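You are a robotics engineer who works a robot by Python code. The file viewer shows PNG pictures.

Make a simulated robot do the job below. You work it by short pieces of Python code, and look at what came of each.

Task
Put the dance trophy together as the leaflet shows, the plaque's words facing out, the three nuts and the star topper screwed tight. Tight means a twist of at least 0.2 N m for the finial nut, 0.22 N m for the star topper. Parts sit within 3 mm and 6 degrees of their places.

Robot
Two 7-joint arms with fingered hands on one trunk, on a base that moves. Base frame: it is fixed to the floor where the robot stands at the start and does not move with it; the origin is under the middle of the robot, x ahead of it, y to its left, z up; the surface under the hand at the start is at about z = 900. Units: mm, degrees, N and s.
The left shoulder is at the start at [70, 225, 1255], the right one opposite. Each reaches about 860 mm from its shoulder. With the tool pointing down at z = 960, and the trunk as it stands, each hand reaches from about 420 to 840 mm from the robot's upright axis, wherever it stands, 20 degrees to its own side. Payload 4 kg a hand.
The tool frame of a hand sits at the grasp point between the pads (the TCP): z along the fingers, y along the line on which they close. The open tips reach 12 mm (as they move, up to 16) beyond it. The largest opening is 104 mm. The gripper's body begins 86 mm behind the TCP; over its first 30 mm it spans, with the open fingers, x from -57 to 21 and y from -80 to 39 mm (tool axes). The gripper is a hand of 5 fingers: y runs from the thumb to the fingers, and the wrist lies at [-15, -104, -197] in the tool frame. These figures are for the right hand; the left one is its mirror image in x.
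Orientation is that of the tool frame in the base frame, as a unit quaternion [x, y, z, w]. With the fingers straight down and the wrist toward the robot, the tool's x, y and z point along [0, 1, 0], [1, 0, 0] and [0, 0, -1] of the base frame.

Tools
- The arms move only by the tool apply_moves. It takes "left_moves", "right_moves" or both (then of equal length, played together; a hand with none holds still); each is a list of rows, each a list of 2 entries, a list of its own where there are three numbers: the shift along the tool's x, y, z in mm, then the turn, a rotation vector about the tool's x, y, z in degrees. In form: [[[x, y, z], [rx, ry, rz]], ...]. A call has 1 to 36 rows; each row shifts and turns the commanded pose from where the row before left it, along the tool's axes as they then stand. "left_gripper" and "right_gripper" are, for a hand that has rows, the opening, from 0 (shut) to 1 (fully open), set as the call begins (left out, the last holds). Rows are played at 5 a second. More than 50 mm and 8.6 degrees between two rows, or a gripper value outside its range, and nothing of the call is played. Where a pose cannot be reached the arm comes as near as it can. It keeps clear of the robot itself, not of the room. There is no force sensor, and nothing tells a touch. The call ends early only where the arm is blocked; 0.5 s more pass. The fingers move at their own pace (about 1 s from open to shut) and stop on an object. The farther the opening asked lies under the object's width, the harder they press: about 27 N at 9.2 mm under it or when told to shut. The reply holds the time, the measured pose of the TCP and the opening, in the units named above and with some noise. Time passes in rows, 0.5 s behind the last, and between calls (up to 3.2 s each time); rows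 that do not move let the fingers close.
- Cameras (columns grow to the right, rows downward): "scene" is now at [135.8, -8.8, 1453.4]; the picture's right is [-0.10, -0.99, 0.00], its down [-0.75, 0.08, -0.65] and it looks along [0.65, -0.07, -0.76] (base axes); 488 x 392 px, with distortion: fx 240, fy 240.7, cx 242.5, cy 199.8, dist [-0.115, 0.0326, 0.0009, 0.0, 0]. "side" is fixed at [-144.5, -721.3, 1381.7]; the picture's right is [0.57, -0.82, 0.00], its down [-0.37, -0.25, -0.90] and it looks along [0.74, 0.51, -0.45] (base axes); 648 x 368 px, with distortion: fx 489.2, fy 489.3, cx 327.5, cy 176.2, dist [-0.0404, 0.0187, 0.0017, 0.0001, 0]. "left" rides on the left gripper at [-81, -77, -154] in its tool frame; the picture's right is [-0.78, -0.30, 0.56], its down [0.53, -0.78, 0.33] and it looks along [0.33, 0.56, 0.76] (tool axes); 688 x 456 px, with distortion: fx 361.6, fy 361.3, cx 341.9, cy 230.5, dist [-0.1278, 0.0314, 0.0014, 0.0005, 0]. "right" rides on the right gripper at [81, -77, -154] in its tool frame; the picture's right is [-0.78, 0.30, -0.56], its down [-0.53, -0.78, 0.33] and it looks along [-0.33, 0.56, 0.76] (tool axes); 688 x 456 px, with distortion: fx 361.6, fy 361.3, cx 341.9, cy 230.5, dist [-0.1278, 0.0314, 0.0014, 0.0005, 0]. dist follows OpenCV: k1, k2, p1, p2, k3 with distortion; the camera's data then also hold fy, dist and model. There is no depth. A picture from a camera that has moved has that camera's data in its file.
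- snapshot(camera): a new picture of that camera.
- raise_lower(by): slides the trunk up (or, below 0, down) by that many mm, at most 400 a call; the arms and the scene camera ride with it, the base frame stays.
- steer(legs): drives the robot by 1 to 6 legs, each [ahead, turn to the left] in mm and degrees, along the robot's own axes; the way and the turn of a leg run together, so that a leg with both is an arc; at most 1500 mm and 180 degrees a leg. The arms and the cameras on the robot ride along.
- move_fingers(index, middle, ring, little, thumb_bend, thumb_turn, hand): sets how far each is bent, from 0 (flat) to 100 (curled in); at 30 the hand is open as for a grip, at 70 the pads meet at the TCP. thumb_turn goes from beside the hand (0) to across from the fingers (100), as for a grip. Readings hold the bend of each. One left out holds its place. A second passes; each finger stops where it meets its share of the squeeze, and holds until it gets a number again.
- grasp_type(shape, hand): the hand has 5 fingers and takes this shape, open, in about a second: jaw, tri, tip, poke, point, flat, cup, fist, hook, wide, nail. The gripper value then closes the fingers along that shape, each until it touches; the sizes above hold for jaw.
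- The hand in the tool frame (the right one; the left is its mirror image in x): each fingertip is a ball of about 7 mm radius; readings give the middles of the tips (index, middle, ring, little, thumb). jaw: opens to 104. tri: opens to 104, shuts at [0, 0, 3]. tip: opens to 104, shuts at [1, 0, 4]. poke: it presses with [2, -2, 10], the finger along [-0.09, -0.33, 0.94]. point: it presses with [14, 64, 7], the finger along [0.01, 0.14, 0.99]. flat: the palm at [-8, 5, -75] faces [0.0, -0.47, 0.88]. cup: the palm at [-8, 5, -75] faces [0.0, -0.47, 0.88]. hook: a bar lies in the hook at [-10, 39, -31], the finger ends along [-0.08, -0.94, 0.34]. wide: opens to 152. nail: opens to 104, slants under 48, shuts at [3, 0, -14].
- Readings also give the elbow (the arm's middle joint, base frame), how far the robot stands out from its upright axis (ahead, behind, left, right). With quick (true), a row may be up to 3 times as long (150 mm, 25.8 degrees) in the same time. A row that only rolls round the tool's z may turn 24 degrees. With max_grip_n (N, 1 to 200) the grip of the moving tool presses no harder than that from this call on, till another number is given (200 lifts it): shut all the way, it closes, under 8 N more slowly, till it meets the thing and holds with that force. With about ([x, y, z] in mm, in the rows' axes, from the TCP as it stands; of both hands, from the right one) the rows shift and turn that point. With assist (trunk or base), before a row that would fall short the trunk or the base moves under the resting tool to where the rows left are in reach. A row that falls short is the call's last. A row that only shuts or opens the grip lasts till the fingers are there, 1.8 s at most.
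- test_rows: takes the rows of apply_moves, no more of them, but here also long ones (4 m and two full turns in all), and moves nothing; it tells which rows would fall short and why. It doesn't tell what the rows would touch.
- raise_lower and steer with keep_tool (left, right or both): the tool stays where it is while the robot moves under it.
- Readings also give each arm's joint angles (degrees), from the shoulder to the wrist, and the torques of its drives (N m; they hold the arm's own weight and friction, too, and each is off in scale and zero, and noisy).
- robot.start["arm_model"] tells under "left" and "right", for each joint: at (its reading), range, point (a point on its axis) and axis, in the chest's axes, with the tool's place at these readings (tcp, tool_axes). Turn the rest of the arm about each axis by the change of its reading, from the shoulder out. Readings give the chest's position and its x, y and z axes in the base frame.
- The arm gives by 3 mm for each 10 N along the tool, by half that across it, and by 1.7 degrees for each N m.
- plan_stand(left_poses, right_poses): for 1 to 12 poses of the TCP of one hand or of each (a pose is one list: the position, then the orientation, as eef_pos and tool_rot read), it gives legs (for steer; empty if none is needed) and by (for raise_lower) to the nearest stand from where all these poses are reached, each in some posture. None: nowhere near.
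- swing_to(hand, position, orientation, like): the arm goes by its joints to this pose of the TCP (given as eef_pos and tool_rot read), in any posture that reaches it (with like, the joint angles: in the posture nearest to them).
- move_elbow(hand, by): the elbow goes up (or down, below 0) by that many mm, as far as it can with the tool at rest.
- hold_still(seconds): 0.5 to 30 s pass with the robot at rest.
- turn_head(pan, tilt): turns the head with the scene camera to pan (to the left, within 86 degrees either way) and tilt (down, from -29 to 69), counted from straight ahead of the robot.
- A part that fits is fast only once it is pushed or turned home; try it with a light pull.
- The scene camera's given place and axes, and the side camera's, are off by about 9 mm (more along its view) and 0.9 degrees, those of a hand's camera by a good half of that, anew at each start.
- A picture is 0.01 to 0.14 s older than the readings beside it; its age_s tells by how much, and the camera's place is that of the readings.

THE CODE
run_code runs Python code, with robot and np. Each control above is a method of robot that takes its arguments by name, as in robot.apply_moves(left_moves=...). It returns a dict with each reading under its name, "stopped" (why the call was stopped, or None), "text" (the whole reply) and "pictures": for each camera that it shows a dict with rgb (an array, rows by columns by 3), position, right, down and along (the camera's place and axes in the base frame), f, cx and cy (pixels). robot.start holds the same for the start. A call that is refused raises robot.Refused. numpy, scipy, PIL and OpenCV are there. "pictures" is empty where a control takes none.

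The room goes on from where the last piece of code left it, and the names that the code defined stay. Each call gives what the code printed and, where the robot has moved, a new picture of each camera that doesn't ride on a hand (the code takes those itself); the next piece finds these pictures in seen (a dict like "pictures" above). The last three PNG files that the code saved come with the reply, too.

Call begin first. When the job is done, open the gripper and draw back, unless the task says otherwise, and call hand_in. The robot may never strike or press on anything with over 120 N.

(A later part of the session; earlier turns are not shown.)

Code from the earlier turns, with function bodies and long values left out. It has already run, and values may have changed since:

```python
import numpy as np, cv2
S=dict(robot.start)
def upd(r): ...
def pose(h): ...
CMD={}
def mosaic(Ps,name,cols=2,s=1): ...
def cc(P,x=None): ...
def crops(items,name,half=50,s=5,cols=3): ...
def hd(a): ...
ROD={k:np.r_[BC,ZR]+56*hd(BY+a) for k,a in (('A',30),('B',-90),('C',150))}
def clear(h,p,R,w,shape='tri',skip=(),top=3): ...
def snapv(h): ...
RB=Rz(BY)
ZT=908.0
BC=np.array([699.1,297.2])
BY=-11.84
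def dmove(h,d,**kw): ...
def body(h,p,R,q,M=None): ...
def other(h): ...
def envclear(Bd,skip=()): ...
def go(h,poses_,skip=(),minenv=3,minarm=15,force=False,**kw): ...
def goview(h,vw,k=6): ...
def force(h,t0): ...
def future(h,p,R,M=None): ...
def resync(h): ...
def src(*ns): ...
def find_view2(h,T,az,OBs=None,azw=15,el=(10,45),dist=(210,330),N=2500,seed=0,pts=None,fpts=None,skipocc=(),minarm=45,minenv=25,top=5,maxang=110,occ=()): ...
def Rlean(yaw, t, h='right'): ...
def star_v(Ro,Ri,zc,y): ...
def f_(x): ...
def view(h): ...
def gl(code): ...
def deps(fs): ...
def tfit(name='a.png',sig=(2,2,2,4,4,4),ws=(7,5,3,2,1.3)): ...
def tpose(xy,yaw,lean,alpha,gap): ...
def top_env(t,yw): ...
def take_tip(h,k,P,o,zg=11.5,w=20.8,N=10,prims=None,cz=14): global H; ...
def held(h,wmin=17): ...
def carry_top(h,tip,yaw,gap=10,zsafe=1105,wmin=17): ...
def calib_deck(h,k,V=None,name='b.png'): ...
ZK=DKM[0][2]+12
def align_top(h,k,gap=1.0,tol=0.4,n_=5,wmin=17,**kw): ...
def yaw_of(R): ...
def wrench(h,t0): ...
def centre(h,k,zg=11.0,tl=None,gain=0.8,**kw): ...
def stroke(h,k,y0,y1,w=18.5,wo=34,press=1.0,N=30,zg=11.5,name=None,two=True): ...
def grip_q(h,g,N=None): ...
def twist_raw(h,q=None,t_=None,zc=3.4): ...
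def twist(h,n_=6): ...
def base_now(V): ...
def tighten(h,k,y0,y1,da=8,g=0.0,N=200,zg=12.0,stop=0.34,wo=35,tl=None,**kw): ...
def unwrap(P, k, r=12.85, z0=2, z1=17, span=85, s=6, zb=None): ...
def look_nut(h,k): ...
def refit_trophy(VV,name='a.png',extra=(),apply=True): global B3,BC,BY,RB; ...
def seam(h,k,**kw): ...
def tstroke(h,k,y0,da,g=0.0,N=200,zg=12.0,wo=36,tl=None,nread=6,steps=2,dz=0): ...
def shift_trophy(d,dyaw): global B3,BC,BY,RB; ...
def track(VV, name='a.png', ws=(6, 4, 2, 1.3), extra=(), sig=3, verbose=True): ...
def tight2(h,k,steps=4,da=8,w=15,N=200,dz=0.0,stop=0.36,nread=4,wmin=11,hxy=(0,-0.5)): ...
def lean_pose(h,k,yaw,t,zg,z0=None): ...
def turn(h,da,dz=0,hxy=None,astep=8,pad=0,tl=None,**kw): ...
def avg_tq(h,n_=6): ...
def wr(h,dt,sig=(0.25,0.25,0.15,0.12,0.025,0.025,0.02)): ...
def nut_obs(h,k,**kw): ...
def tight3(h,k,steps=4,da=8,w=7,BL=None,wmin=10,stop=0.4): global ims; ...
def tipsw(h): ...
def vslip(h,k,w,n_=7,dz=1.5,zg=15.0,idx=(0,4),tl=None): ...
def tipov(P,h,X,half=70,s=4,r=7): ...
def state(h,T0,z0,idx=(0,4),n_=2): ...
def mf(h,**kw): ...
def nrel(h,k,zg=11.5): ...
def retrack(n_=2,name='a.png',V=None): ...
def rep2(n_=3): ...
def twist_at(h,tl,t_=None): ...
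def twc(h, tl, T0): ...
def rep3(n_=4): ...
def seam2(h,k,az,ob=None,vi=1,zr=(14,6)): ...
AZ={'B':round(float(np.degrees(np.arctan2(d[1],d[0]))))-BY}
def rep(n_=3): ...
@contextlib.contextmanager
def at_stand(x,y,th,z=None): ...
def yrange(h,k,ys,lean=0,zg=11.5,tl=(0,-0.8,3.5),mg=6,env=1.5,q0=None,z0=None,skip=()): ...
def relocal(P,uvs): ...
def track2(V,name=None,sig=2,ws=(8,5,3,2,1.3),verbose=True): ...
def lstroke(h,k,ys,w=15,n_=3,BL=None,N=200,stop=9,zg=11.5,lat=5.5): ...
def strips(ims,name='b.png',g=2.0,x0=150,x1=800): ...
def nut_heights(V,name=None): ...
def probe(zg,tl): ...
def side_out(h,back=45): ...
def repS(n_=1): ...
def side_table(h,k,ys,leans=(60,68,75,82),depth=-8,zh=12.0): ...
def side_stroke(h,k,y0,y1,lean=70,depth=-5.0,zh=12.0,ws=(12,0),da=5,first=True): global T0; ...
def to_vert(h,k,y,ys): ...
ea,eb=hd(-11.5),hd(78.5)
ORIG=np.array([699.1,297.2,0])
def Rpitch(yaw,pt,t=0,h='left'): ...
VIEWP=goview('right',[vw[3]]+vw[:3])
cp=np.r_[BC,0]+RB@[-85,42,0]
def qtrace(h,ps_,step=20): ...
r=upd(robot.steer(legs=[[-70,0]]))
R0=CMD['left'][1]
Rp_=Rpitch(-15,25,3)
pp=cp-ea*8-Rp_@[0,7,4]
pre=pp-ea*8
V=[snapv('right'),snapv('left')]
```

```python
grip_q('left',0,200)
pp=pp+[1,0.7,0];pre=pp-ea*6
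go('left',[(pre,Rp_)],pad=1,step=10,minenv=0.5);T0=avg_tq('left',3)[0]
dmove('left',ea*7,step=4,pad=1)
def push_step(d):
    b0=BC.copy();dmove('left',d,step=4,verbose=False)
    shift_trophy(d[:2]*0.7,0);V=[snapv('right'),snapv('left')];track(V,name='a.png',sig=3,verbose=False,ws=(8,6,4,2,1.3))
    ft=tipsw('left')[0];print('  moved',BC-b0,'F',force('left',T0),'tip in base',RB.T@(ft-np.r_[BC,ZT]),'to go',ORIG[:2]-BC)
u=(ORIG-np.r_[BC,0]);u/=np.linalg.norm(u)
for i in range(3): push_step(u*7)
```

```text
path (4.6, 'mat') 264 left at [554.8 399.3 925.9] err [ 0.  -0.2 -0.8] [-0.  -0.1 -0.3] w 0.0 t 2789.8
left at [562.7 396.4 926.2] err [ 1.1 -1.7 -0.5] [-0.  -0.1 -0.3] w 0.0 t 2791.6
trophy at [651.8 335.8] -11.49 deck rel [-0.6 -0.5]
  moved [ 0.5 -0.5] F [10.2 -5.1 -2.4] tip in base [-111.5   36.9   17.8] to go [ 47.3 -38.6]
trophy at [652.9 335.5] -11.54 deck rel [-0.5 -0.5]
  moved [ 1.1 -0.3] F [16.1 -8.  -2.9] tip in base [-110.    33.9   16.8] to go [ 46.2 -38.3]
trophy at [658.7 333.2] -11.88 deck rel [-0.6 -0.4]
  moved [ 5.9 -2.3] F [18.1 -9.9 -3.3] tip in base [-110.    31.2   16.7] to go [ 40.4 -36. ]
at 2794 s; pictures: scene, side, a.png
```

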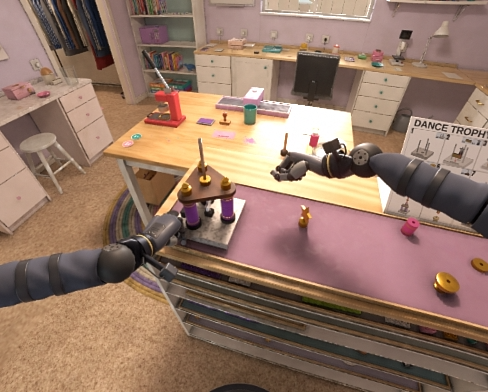

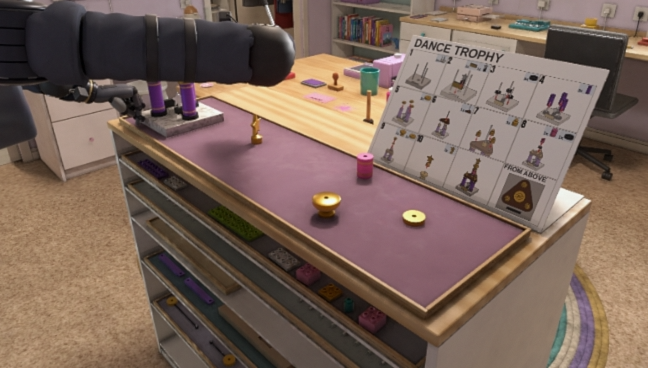

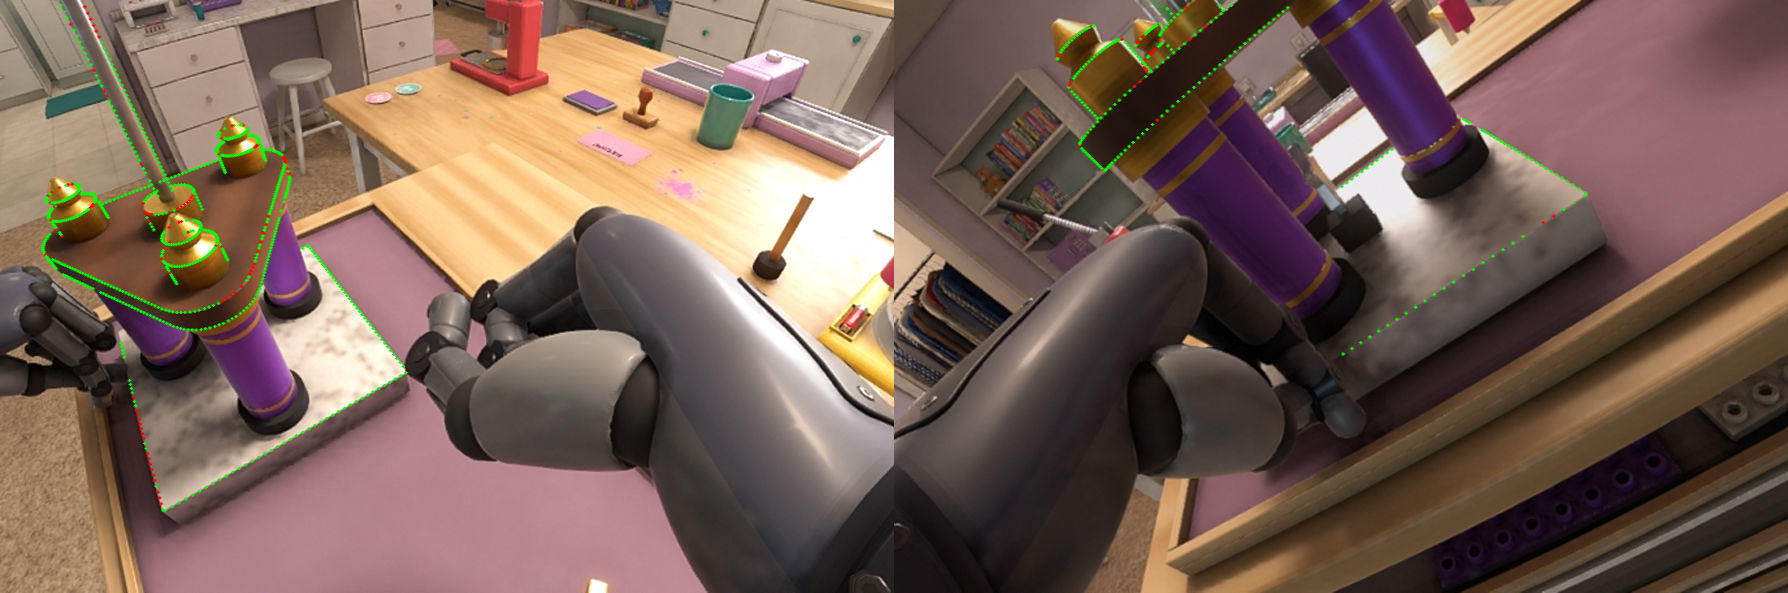

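```python
print(S['left_fingertips'],S['left_bend'])
V=[snapv('right'),snapv('left')]
a=cv2.resize(V[0]['rgb'][170:370,0:200],None,fx=4,fy=4,interpolation=cv2.INTER_CUBIC);b=cv2.resize(V[1]['rgb'][160:360,210:410],None,fx=4,fy=4,interpolation=cv2.INTER_CUBIC)
mosaic([np.clip(a*1.4,0,255).astype(np.uint8),np.clip(b*2.0,0,255).astype(np.uint8)],'a.png')
print(clear('left',*pose('left'),0,'tip'))
```

```text
[[-4.5, -12.5, -4.2], [8.0, -0.5, -58.6], [25.4, -4.3, -64.9], [37.2, -5.5, -70.7], [7.0, 5.9, -1.1]] [76.0, 100.0, 100.0, 100.0, 70.0, 100.0]
[('base', -8.3), ('kC', 0.8), ('mat', 3.7)]
at 2794 s; pictures: a.png
```

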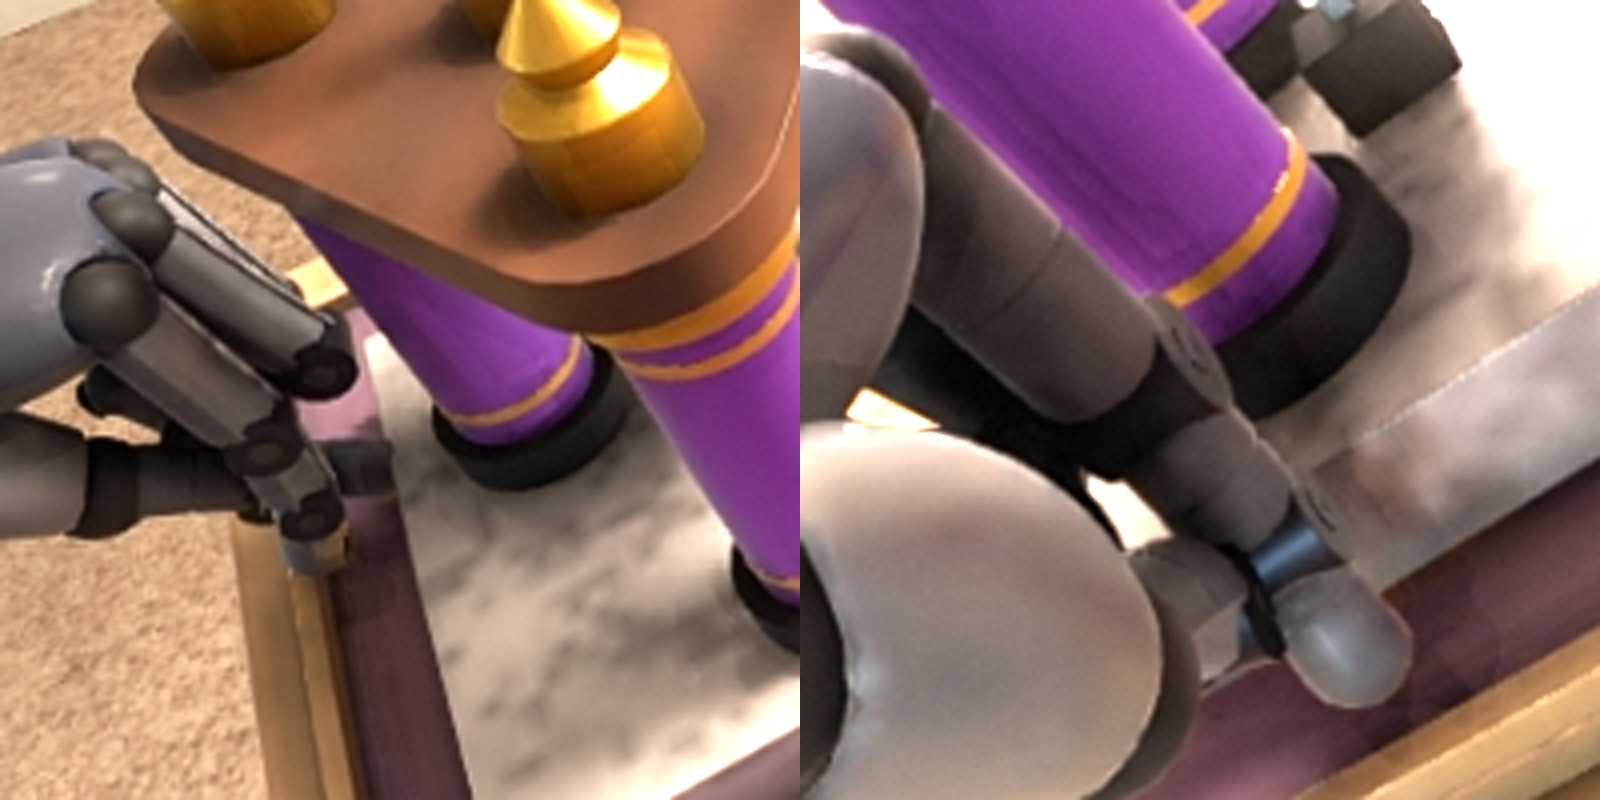

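```python
def push_step(d):
    b0=BC.copy();dmove('left',d,step=4,verbose=False)
    shift_trophy(d[:2]*0.9,0);V=[snapv('right'),snapv('left')];track(V,name='a.png',sig=3,verbose=False,ws=(8,6,4,2,1.3))
    ft=tipsw('left')[4];F=force('left',T0);print('  moved',BC-b0,'F',F,'thumb in base',RB.T@(ft-np.r_[BC,ZT]),'to go',ORIG[:2]-BC);return np.linalg.norm(F)
for i in range(5):
    u=(ORIG-np.r_[BC,0]);u/=np.linalg.norm(u)
    if push_step(u*8)>30 or abs(BY+11.8)>5: break
```

```text
trophy at [665.1 330.6] -12.36 deck rel [-0.6 -0.4]
  moved [ 6.4 -2.6] F [16.8 -9.6 -2.5] thumb in base [-91.2  39.4  21.3] to go [ 34.  -33.4]
trophy at [671.5 328.3] -12.72 deck rel [-0.6 -0.5]
  moved [ 6.4 -2.3] F [ 18.5 -10.7  -2.2] thumb in base [-91.   34.4  21.1] to go [ 27.6 -31.1]
trophy at [677.3 326.2] -13.11 deck rel [-0.6 -0.4]
  moved [ 5.8 -2.1] F [ 17.5 -10.6  -2.9] thumb in base [-91.1  31.   21.3] to go [ 21.8 -29. ]
trophy at [682.8 323.7] -13.48 deck rel [-0.6 -0.4]
  moved [ 5.5 -2.5] F [ 19.  -11.1  -2. ] thumb in base [-90.5  24.3  20.8] to go [ 16.3 -26.5]
trophy at [687.5 322.3] -13.72 deck rel [-0.5 -0.6]
  moved [ 4.7 -1.3] F [ 17.4 -10.2  -0.4] thumb in base [-91.3  20.2  21.2] to go [ 11.6 -25.1]
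at 2798 s; pictures: scene, side, a.png
```

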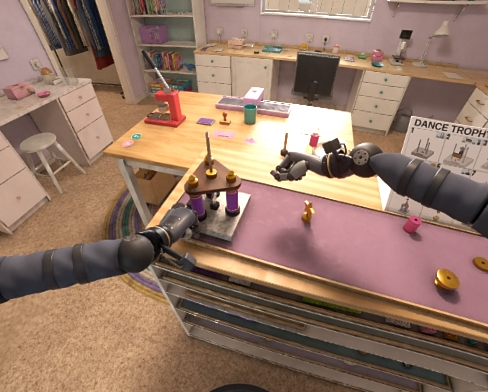

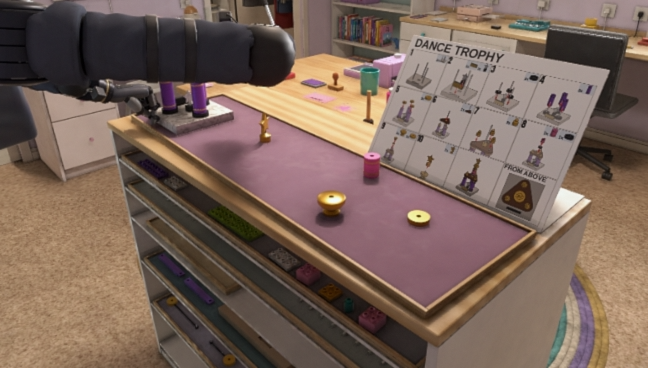

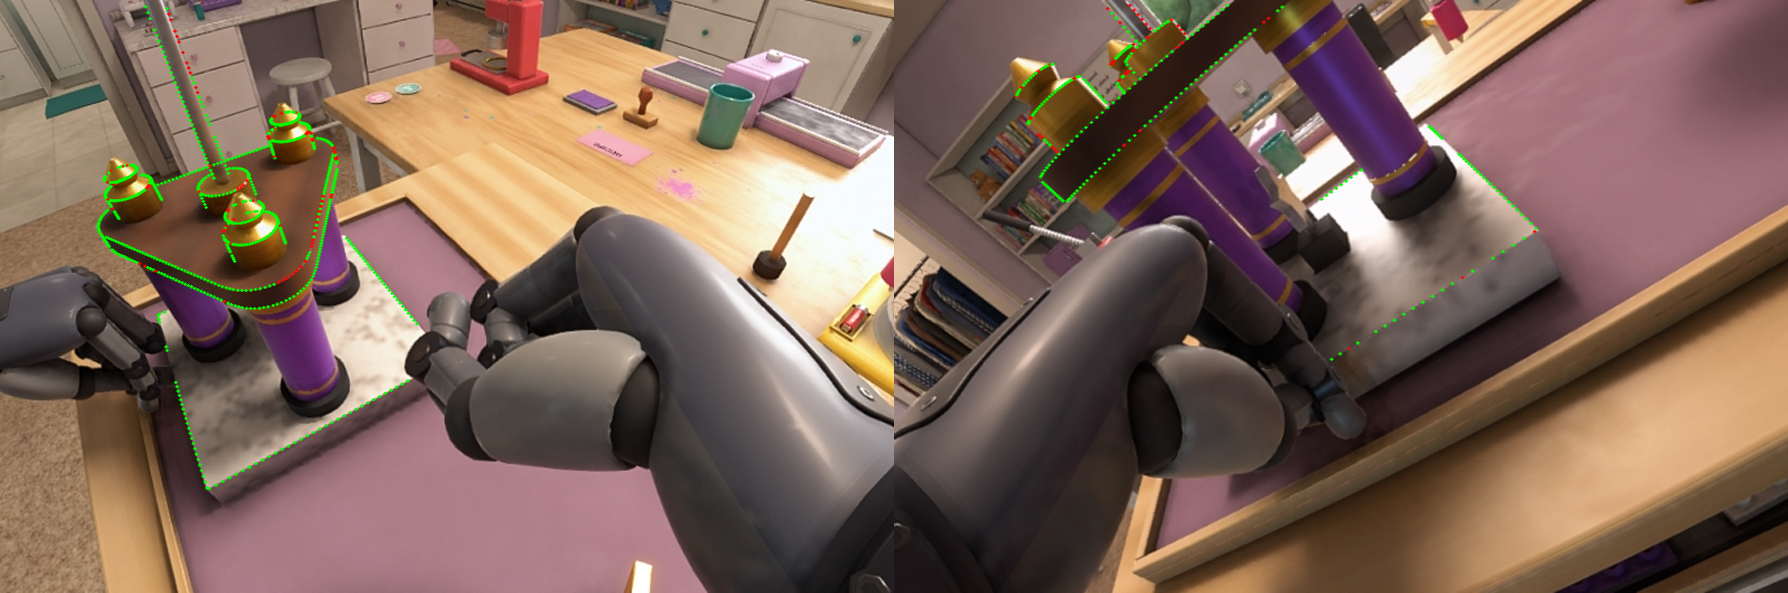

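```python
for i in range(2): push_step(hd(-22)*6.5)
dmove('left',-ea*22,step=6,pad=1);grip_q('left',30/104,200);resync('left')
dmove('left',-ea*15+[0,0,25],step=10,pad=1);resync('left')
V=[snapv('right'),snapv('left')];track(V,name='a.png',sig=3,verbose=False);print(ORIG[:2]-BC,S['left_fingertips'])
```

```text
trophy at [694.1 320. ] -14.23 deck rel [-0.6 -0.5]
  moved [ 6.6 -2.3] F [ 20.6 -11.8  -2.7] thumb in base [-90.6  18.9  20.1] to go [  5.  -22.8]
trophy at [699.5 317.7] -14.58 deck rel [-0.6 -0.5]
  moved [ 5.5 -2.4] F [ 20.3 -12.   -2.4] thumb in base [-90.2  17.4  20.7] to go [ -0.4 -20.5]
left at [593.9 353.2 926.3] err [-0.5 -1.  -0.4] [-0.  -0.  -0.4] w 0.0 t 2800.9
left at [580.  356.4 952.2] err [ 2.4  0.1 -2.4] [0.3 0.3 0. ] w 32.2 t 2803.9
trophy at [699.5 317.6] -14.61 deck rel [-0.6 -0.3]
[ -0.4 -20.4] [[-0.3, 22.4, 4.3], [8.7, -3.6, -47.1], [25.4, -7.2, -55.5], [36.4, -7.5, -62.2], [0.8, -22.7, 2.4]]
at 2804 s; pictures: scene, side, a.png
```

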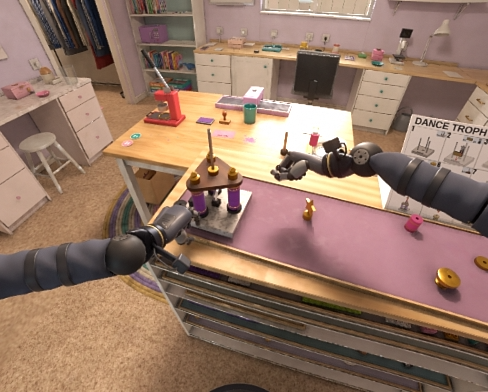

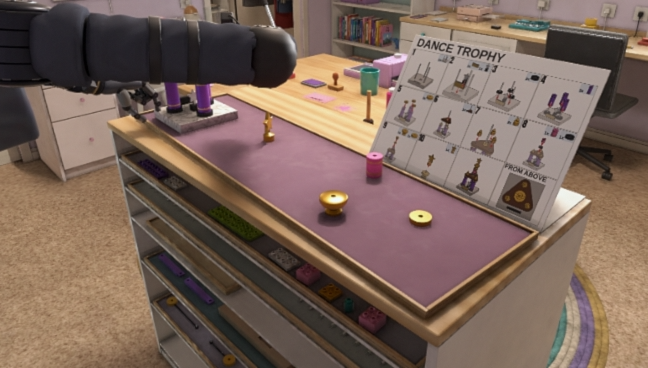

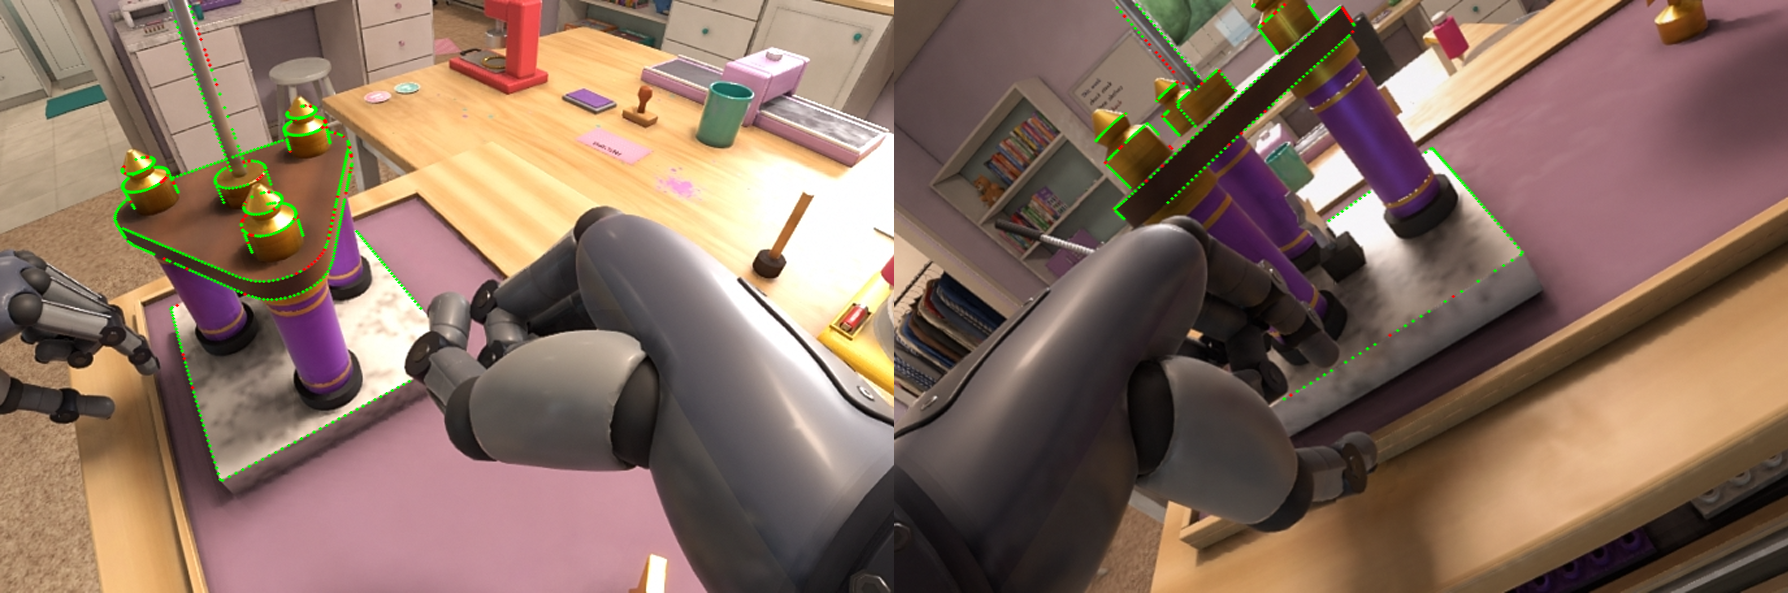

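```python
go('left',[(np.array([555,420,985.]),Rp_),(np.array([600,520,1060.]),Rpitch(-10,10,15)),(np.array([660,520,1100.]),Rlean(-10,30,'left'))],pad=1,step=25)
resync('right');dmove('right',[-60,0,10],pad=1)
r=upd(robot.steer(legs=[[70,0]]));print(r['stopped'],S['robot x, y, heading'])
resync('left');resync('right');print(CMD['left'][0],CMD['right'][0],ROD['A'])
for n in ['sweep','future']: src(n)
side_table('left','A',range(-50,21,10),leans=(75,80),depth=-4.5)
```

```text
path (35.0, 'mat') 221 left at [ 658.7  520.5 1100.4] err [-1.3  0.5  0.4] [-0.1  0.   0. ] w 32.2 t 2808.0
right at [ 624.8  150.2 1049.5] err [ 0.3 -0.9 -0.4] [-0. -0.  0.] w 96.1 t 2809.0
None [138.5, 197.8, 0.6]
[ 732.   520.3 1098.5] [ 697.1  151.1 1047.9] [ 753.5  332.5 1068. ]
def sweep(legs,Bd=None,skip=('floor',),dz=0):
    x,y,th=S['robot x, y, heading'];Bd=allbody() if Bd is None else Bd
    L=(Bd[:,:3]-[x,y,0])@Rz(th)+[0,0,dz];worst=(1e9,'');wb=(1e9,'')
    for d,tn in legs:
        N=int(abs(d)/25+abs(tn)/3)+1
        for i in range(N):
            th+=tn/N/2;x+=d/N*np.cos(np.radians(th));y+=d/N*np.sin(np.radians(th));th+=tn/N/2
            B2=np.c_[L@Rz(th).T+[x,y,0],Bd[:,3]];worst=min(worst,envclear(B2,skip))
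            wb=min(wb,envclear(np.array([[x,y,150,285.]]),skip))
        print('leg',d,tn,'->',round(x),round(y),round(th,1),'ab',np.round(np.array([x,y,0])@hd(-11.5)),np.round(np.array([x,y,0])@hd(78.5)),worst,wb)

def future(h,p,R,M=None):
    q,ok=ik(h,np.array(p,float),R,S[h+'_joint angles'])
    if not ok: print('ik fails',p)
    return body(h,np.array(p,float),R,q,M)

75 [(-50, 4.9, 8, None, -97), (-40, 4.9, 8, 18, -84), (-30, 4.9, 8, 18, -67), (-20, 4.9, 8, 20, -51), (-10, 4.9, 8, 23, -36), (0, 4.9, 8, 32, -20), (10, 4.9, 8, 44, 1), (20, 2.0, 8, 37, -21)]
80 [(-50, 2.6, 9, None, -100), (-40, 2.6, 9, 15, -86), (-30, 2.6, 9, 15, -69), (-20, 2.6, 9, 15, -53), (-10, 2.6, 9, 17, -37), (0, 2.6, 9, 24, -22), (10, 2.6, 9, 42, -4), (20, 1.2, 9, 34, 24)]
at 2811 s; pictures: scene, side
```

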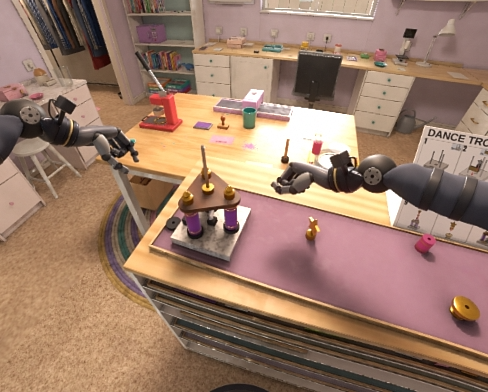

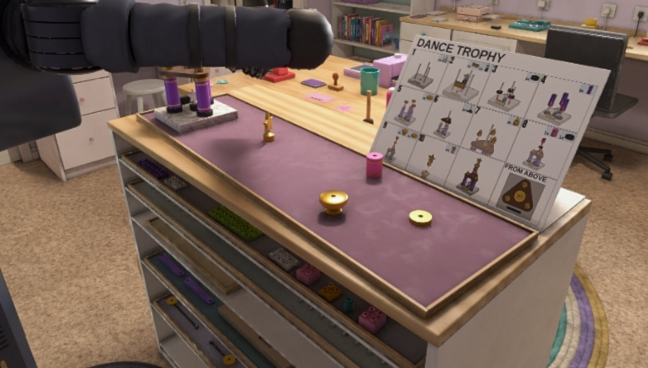

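```python
tl=np.array([-0.2,-0.8,-4.5]);OBs=[]
for y in (-2,-22,-42):
    R=Rlean(y,80,'left');OBs.append(future('left',np.r_[ROD['A'][:2],ZK+12]-R@tl,R))
TA=np.r_[ROD['A'][:2],ZK+10]
vw=find_view2('right',TA,-100,OBs=OBs,azw=18,el=(12,32),dist=(120,190),N=5000,fpts=[np.r_[BC,ZK],np.r_[ROD['C'][:2],ZK+20],TA+[25,0,30],TA+[25,0,-10]],skipocc=('nA','rodA','deck','gA','pA'),minenv=22,minarm=30)
```

```text
[ 774.3  284.6 1000.7] {'D': 181, 'az': -100, 'el': 28, 'env': 23, 'arm': 37, 'mg': 47, 'occ': 0.0, 'ang': 32}
[ 812.6  348.7 1124.7] {'D': 155, 'az': -111, 'el': 19, 'env': 42, 'arm': 31, 'mg': 25, 'occ': 0.0, 'ang': 85}
[ 796.9  376.4 1129. ] {'D': 151, 'az': -108, 'el': 28, 'env': 29, 'arm': 37, 'mg': 23, 'occ': 0.0, 'ang': 105}
[ 796.   355.6 1137.8] {'D': 151, 'az': -107, 'el': 12, 'env': 40, 'arm': 36, 'mg': 20, 'occ': 0.0, 'ang': 94}
[ 794.2  362.1 1126.9] {'D': 154, 'az': -112, 'el': 19, 'env': 34, 'arm': 31, 'mg': 23, 'occ': 0.0, 'ang': 90}
at 2811 s; pictures: none, as the robot has not moved
```

```python
VIEWA2=goview('right',vw[:1]);resync('right');resync('left')
grip_q('left',36/104,200);y0=-2;R=Rlean(y0,80,'left');p=np.r_[ROD['A'][:2],ZK+12]-R@tl
go('left',[(p-R[:,2]*110+[0,0,15],Rlean(y0,60,'left')),(p-R[:,2]*55+[0,0,6],R)],pad=1,step=20);resync('left');resync('right')
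V=[snapv('left'),snapv('right')];track2(V,name='a.png');
cpos=cc(V[1])['position']-ROD['A'];AZ['A2']=np.degrees(np.arctan2(cpos[1],cpos[0]))-BY;print(AZ)
```

```text
{'D': 181, 'az': -100, 'el': 28, 'env': 23, 'arm': 37, 'mg': 47, 'occ': 0.0, 'ang': 32}
path (23.2, 'deck') 233 right at [ 771.7  285.2 1001.5] err [-2.6  0.6  0.8] [-0.2 -0.1 -0.1] w 96.1 t 2812.6
path (22.4, 'deck') 95 left at [ 756.7  382.6 1080.2] err [0.7 0.4 0.6] [-0.   0.1 -0.1] w 36.3 t 2816.0
moved [-1.5 -0.4] 0.01 now [698.  317.2] -14.6
{'B': np.float64(109.17416066676631), 'A': np.float64(169.4305714940675), 'C': np.float64(-78.03644489850748), 'A2': np.float64(-85.48261701491532)}
at 2816 s; pictures: scene, side, a.png
```

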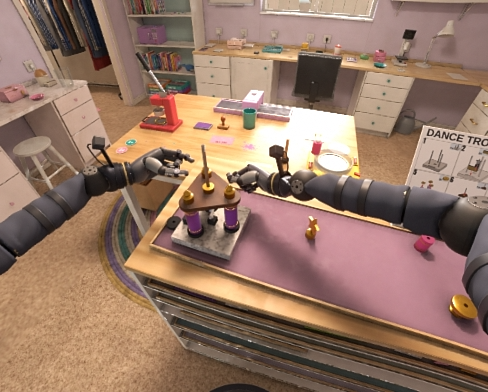

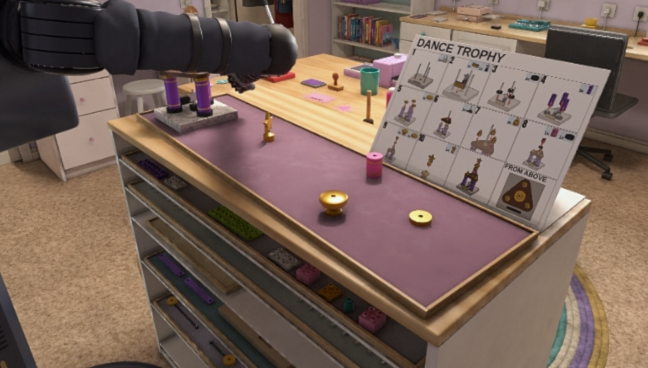

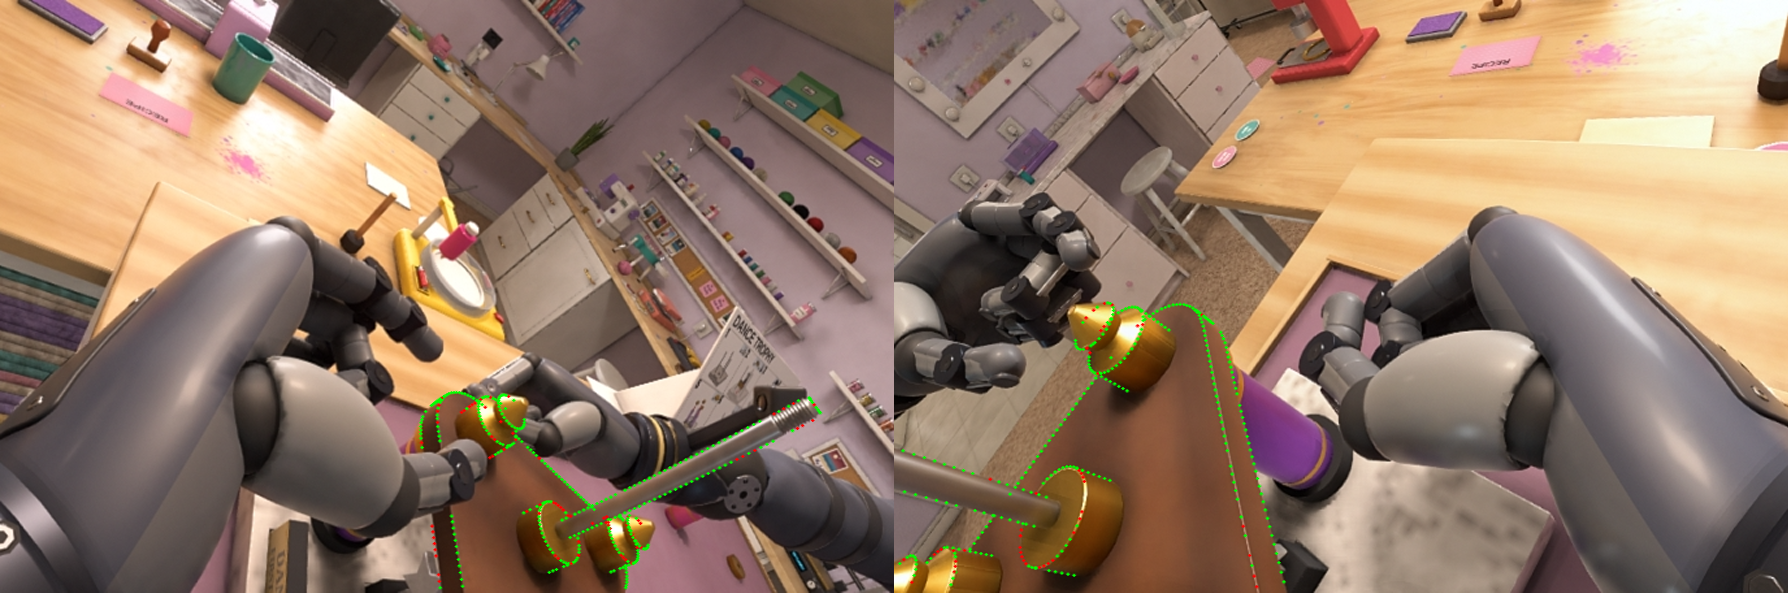

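```python
AZ['A1']=AZ['A'];AZ['A']=AZ['A2'];ims=[]
h='left';k='A';R=Rlean(y0,80,h);p=np.r_[ROD[k][:2],ZK+12]-R@tl
go(h,[(p+[0,0,1.5]-R[:,2]*18,R),(p,R)],pad=1,step=10,minenv=0.5)
track2([snapv(h),snapv(other(h))],sig=1.5)
for i in range(2): ob,e_=centre(h,k,13.3,tl=tl);print(e_)
ob,im=seam2(h,k,AZ[k]);ims.append(im);strips(ims)
crops([(ob['V'][0],TA),(ob['V'][1],TA)],'a.png',half=90,s=4,cols=2)
print(twist(h,4))
```

```text
path (2.5, 'deck') 42 left at [ 754.   328.4 1063.6] err [ 1.4  0.7 -0.5] [-0.1 -0.1 -0.1] w 36.3 t 2818.0
moved [ 0.1 -0.2] 0.14 now [698.1 317. ] -14.5
[-0.7 -0.6 -1. ]
[-0.1 -0.2 -0.8]
crop 0 origin 236 213
crop 1 origin 93 174
(-1.759983396203047, 0.18642625179085998)
at 2820 s; pictures: scene, side, b.png, a.png
```

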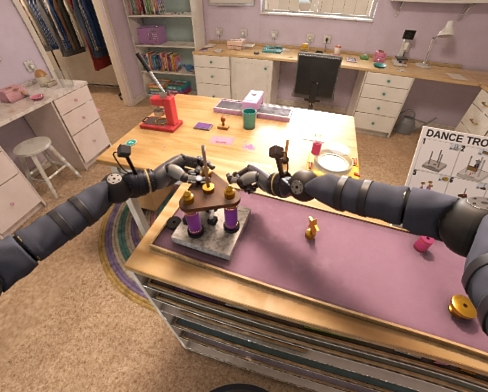

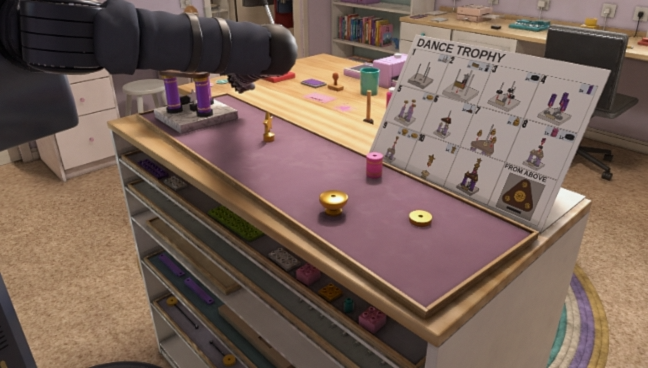

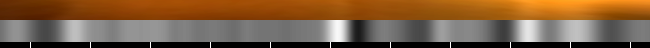

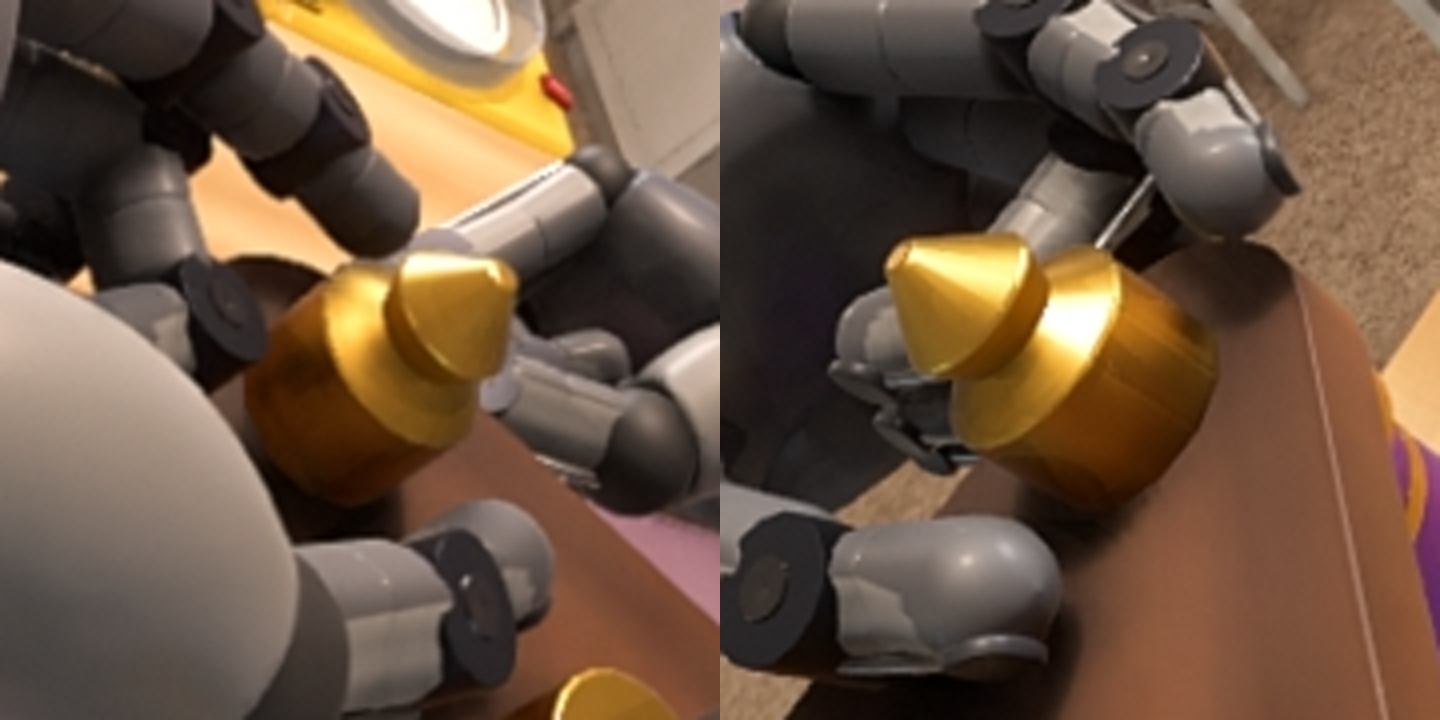

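```python
def side2(h,k,y0,y1,lean=80,depth=-4.5,zh=12.0,ws=(14,6),da=5,prep=True):
    global ims
    tl=np.array([0.2 if h=='right' else -0.2,-0.8,depth])
    if prep:
        grip_q(h,36/104,200);resync(h);R=Rlean(y0,lean,h);p=np.r_[ROD[k][:2],ZK+zh]-R@tl
        go(h,[(p+[0,0,0.5],R)],pad=1,step=10,minenv=-1.0,skip=('n'+k,))
        track2([snapv(h),snapv(other(h))],sig=1.5,verbose=False)
        for i in range(2): ob,e_=centre(h,k,zh+1.3,tl=tl)
        ims.append(seam2(h,k,AZ[k],ob)[1])
    b0=(BC.copy(),BY)
    for w in ws: grip_q(h,w/104,200)
    log=[];tl2=tl+[0,0,-1.5]
    for y in list(np.arange(y0,y1,-da))+[y1]:
        if y!=y0: turn(h,y-yaw_of(CMD[h][1]),tl=tl2)
        V=[snapv(h),snapv(other(h))];track2(V,sig=2,verbose=False);ob,im=seam2(h,k,AZ[k]);ims.append(im);r_=ob['P']['TR'].T@(ob['rel']+[0,0,zh+1.3]);ft=np.array(S[h+'_fingertips'])[[0,4]]
        log.append((int(y),round(float(r_[2]),1),S[h+'_gripper_width'],round(float(ft[0,1]-ft[1,1]),1),round(float(BY-b0[1]),1),round(float(np.linalg.norm(BC-b0[0])),1)))
        if r_[2]>-1.5 or r_[2]<-14 or abs(BY-b0[1])>2.5 or np.linalg.norm(BC-b0[0])>5: break
    grip_q(h,14/104);grip_q(h,36/104);track2([snapv(h),snapv(other(h))],sig=2,verbose=False);ims.append(seam2(h,k,AZ[k])[1])
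    print(k,'(yaw,depth,w,sep,trophy turn,shift)',log,'now',np.round(BC,1),round(BY,1))
side2('left','A',-2,-42,prep=False);strips(ims)
V=[snapv('left'),snapv('right')];crops([(V[0],TA),(V[1],TA)],'a.png',half=90,s=4,cols=2)
```

```text
A (yaw,depth,w,sep,trophy turn,shift) [(-2, -10.1, 5.7, 16.2, -0.1, 0.7), (-7, -5.3, 5.8, 27.1, -0.3, 1.2), (-12, -3.8, 4.2, 27.2, -0.4, 1.4), (-17, -5.6, 6.0, 25.4, -0.3, 1.2), (-22, -6.9, 6.5, 25.4, -0.3, 1.2), (-27, -6.1, 5.3, 23.9, -0.4, 1.4), (-32, -6.7, 3.0, 24.4, -0.4, 1.7), (-37, -5.8, 2.8, 27.0, -0.3, 1.6), (-42, -5.0, 2.1, 26.9, -0.4, 1.5)] now [698.6 318.6] -14.8
crop 0 origin 234 215
crop 1 origin 93 173
at 2832 s; pictures: scene, side, b.png, a.png
```

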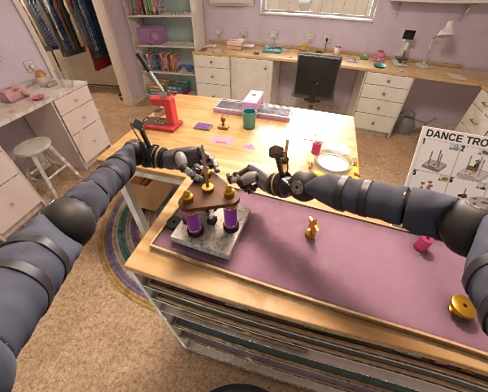

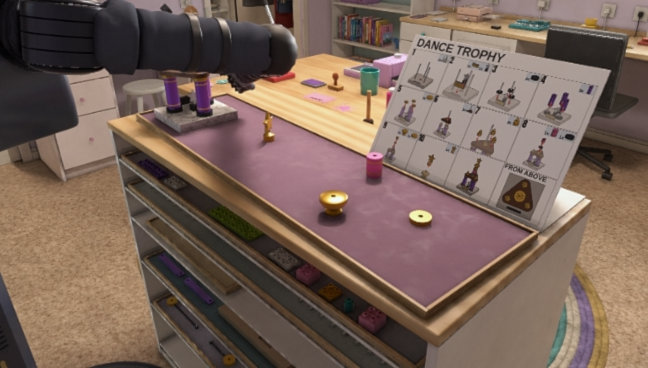

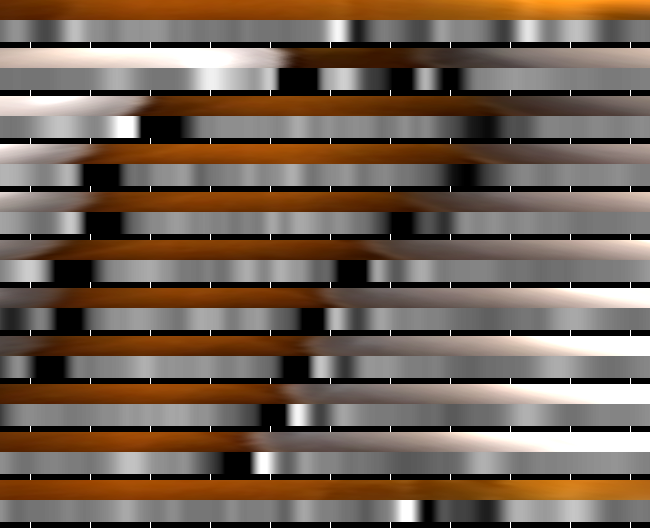

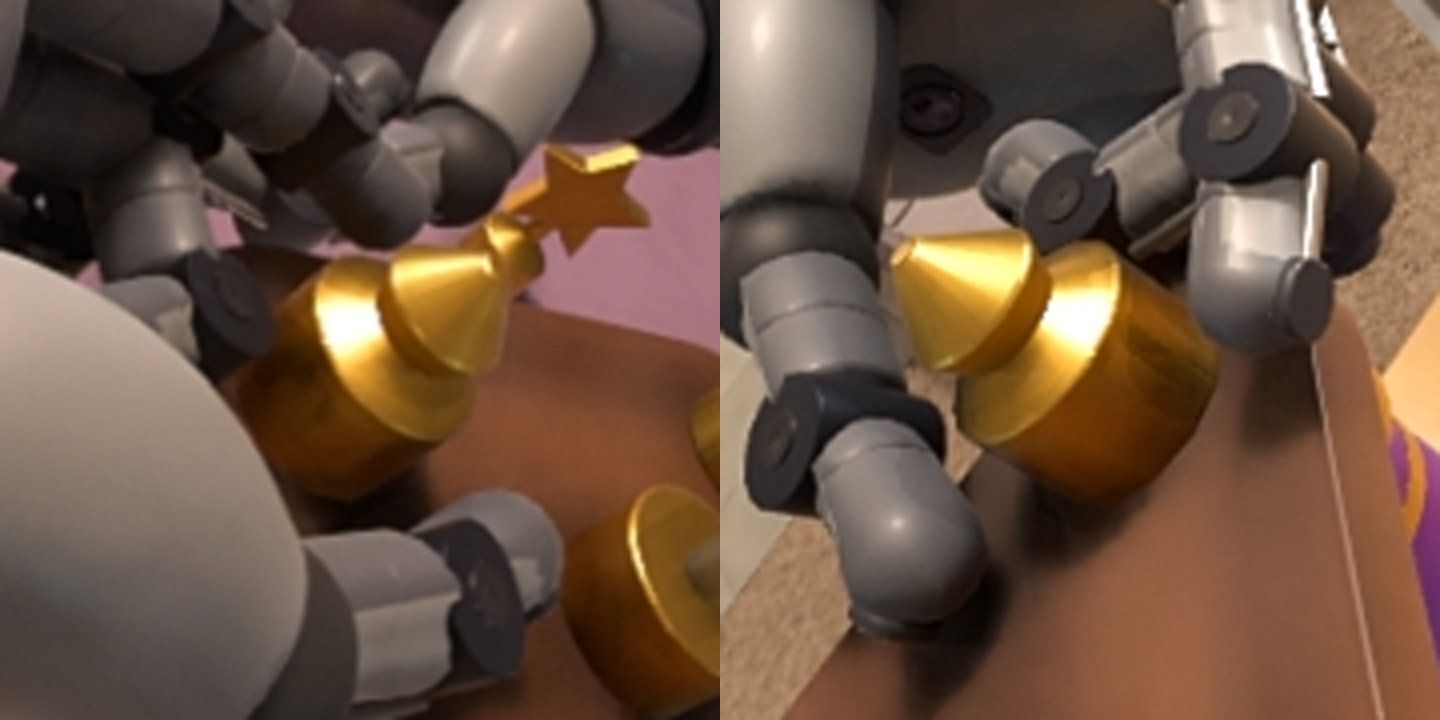

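```python
ims=[]
turn('left',-2-yaw_of(CMD['left'][1]),tl=tl)
side2('left','A',-2,-42,ws=(20,13,7),depth=-4.0);strips(ims,g=2.5)
V=[snapv('left'),snapv('right')];crops([(V[0],TA),(V[1],TA)],'a.png',half=90,s=4,cols=2)
```

```text
path (3.2, 'deck') 47 left at [ 753.2  329.4 1062.4] err [-0.1  0.1 -2.3] [ 0.1 -0.3 -0.1] w 35.5 t 2833.7
A (yaw,depth,w,sep,trophy turn,shift) [(-2, -12.2, 7.4, 7.6, 0.7, 0.6), (-7, -9.0, 4.9, 14.2, 0.5, 0.9), (-12, -8.1, 6.9, 19.1, 0.5, 1.4), (-17, -7.6, 5.1, 20.8, 0.6, 1.3), (-22, -7.8, 4.9, 20.8, 0.6, 1.2), (-27, -7.8, 4.9, 20.7, 0.6, 1.1), (-32, -7.8, 4.9, 22.9, 0.3, 1.5), (-37, -7.5, 4.9, 23.6, 0.6, 0.7), (-42, -7.3, 4.9, 22.4, 0.6, 0.9)] now [698.8 319.9] -14.1
crop 0 origin 237 216
crop 1 origin 90 173
at 2845 s; pictures: scene, side, b.png, a.png
```

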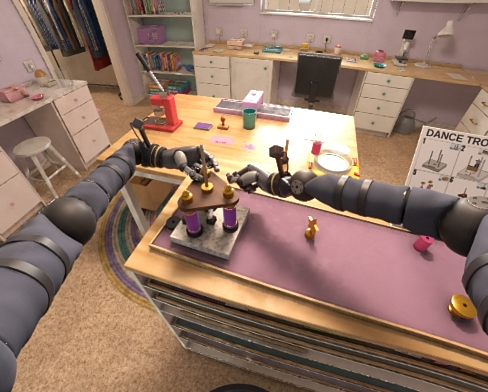

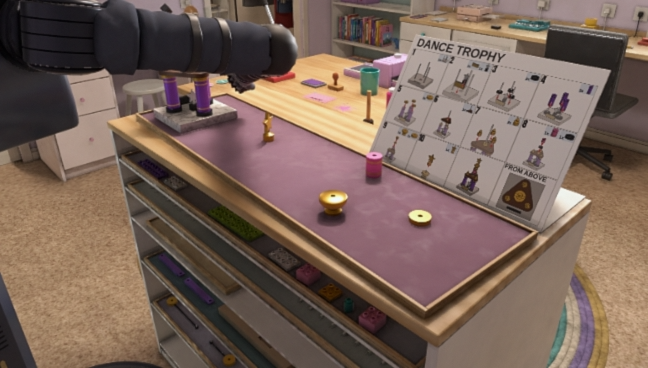

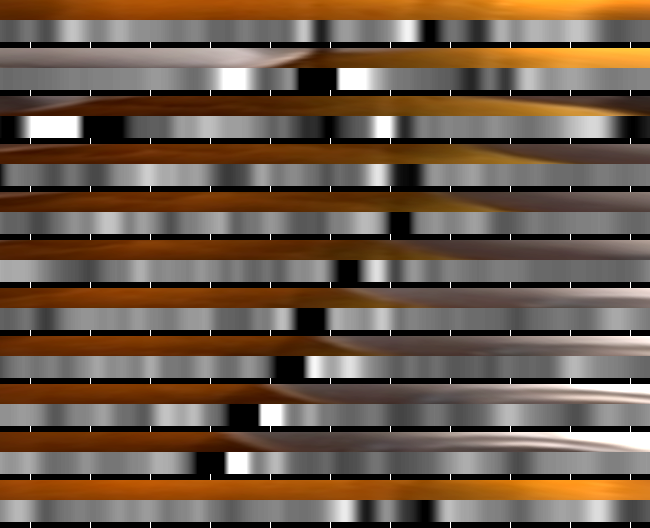

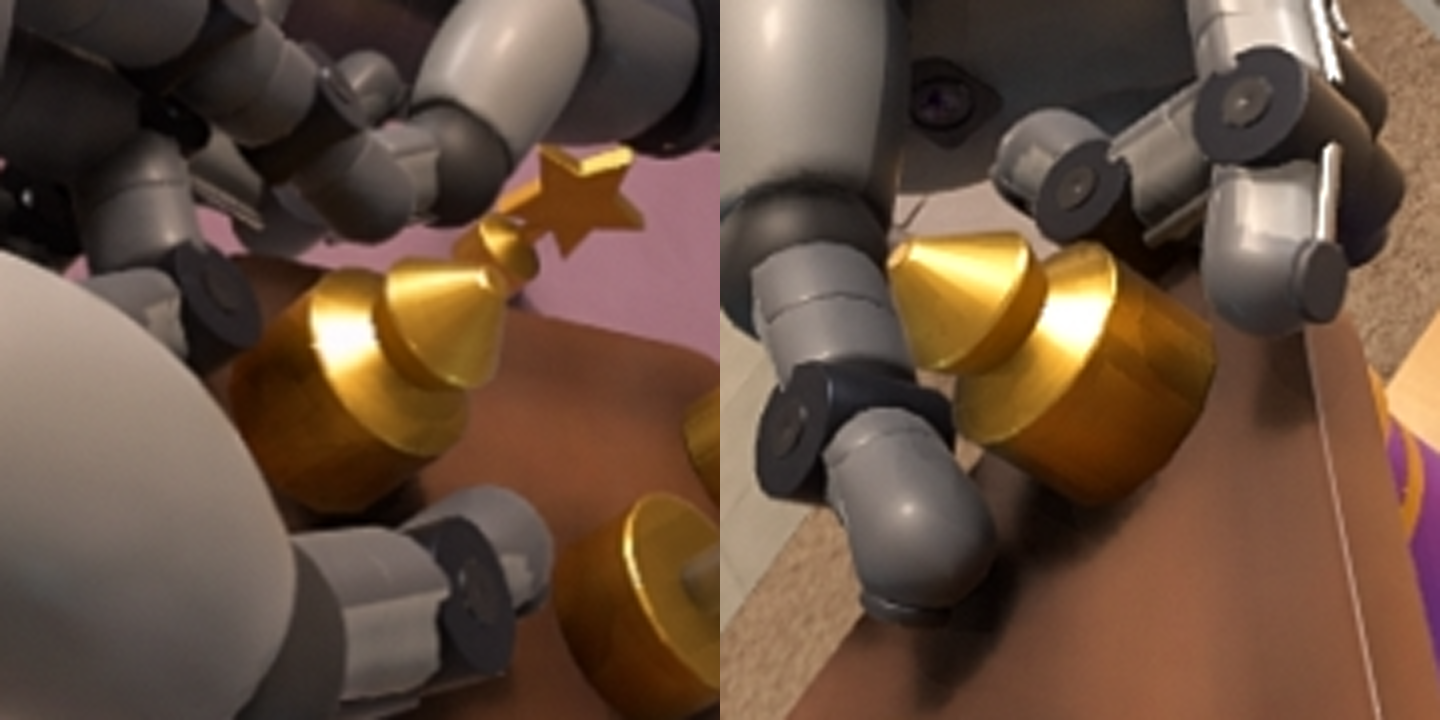

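```python
def look_seam(h,k,y0,lean=80,depth=-4.5,zh=12.0):
    tl=np.array([0.2 if h=='right' else -0.2,-0.8,depth]);resync(h);turn(h,y0-yaw_of(CMD[h][1]),tl=tl);track2([snapv(h),snapv(other(h))],sig=1.5,verbose=False)
    return seam2(h,k,AZ[k])[1]
SA=[ims[0]];SA.append(look_seam('left','A',-2));ims=[]
side2('left','A',-2,-42,ws=(14,6),depth=-4.0);SA.append(look_seam('left','A',-2));strips(ims,g=2.5)
mosaic(SA,'a.png',1,s=1.5)
```

```text
path (3.2, 'deck') 48 left at [ 754.1  330.9 1063.4] err [ 0.2  0.1 -1.3] [-0.1 -0.1  0.3] w 37.1 t 2847.1
A (yaw,depth,w,sep,trophy turn,shift) [(-2, -9.3, 7.0, 8.2, 0.1, 2.0), (-7, -8.2, 5.8, 13.1, 0.1, 1.7), (-12, -7.8, 6.1, 20.3, -0.0, 2.2), (-17, -7.6, 6.1, 21.1, 0.0, 2.0), (-22, -7.8, 6.0, 21.1, 0.0, 2.2), (-27, -7.6, 6.1, 22.2, -0.1, 2.2), (-32, -7.6, 6.1, 23.3, -0.0, 2.3), (-37, -6.9, 5.5, 25.8, 0.2, 2.4), (-42, -6.1, 5.5, 28.4, 0.2, 2.4)] now [698.1 321.3] -14.0
at 2858 s; pictures: scene, side, b.png, a.png
```

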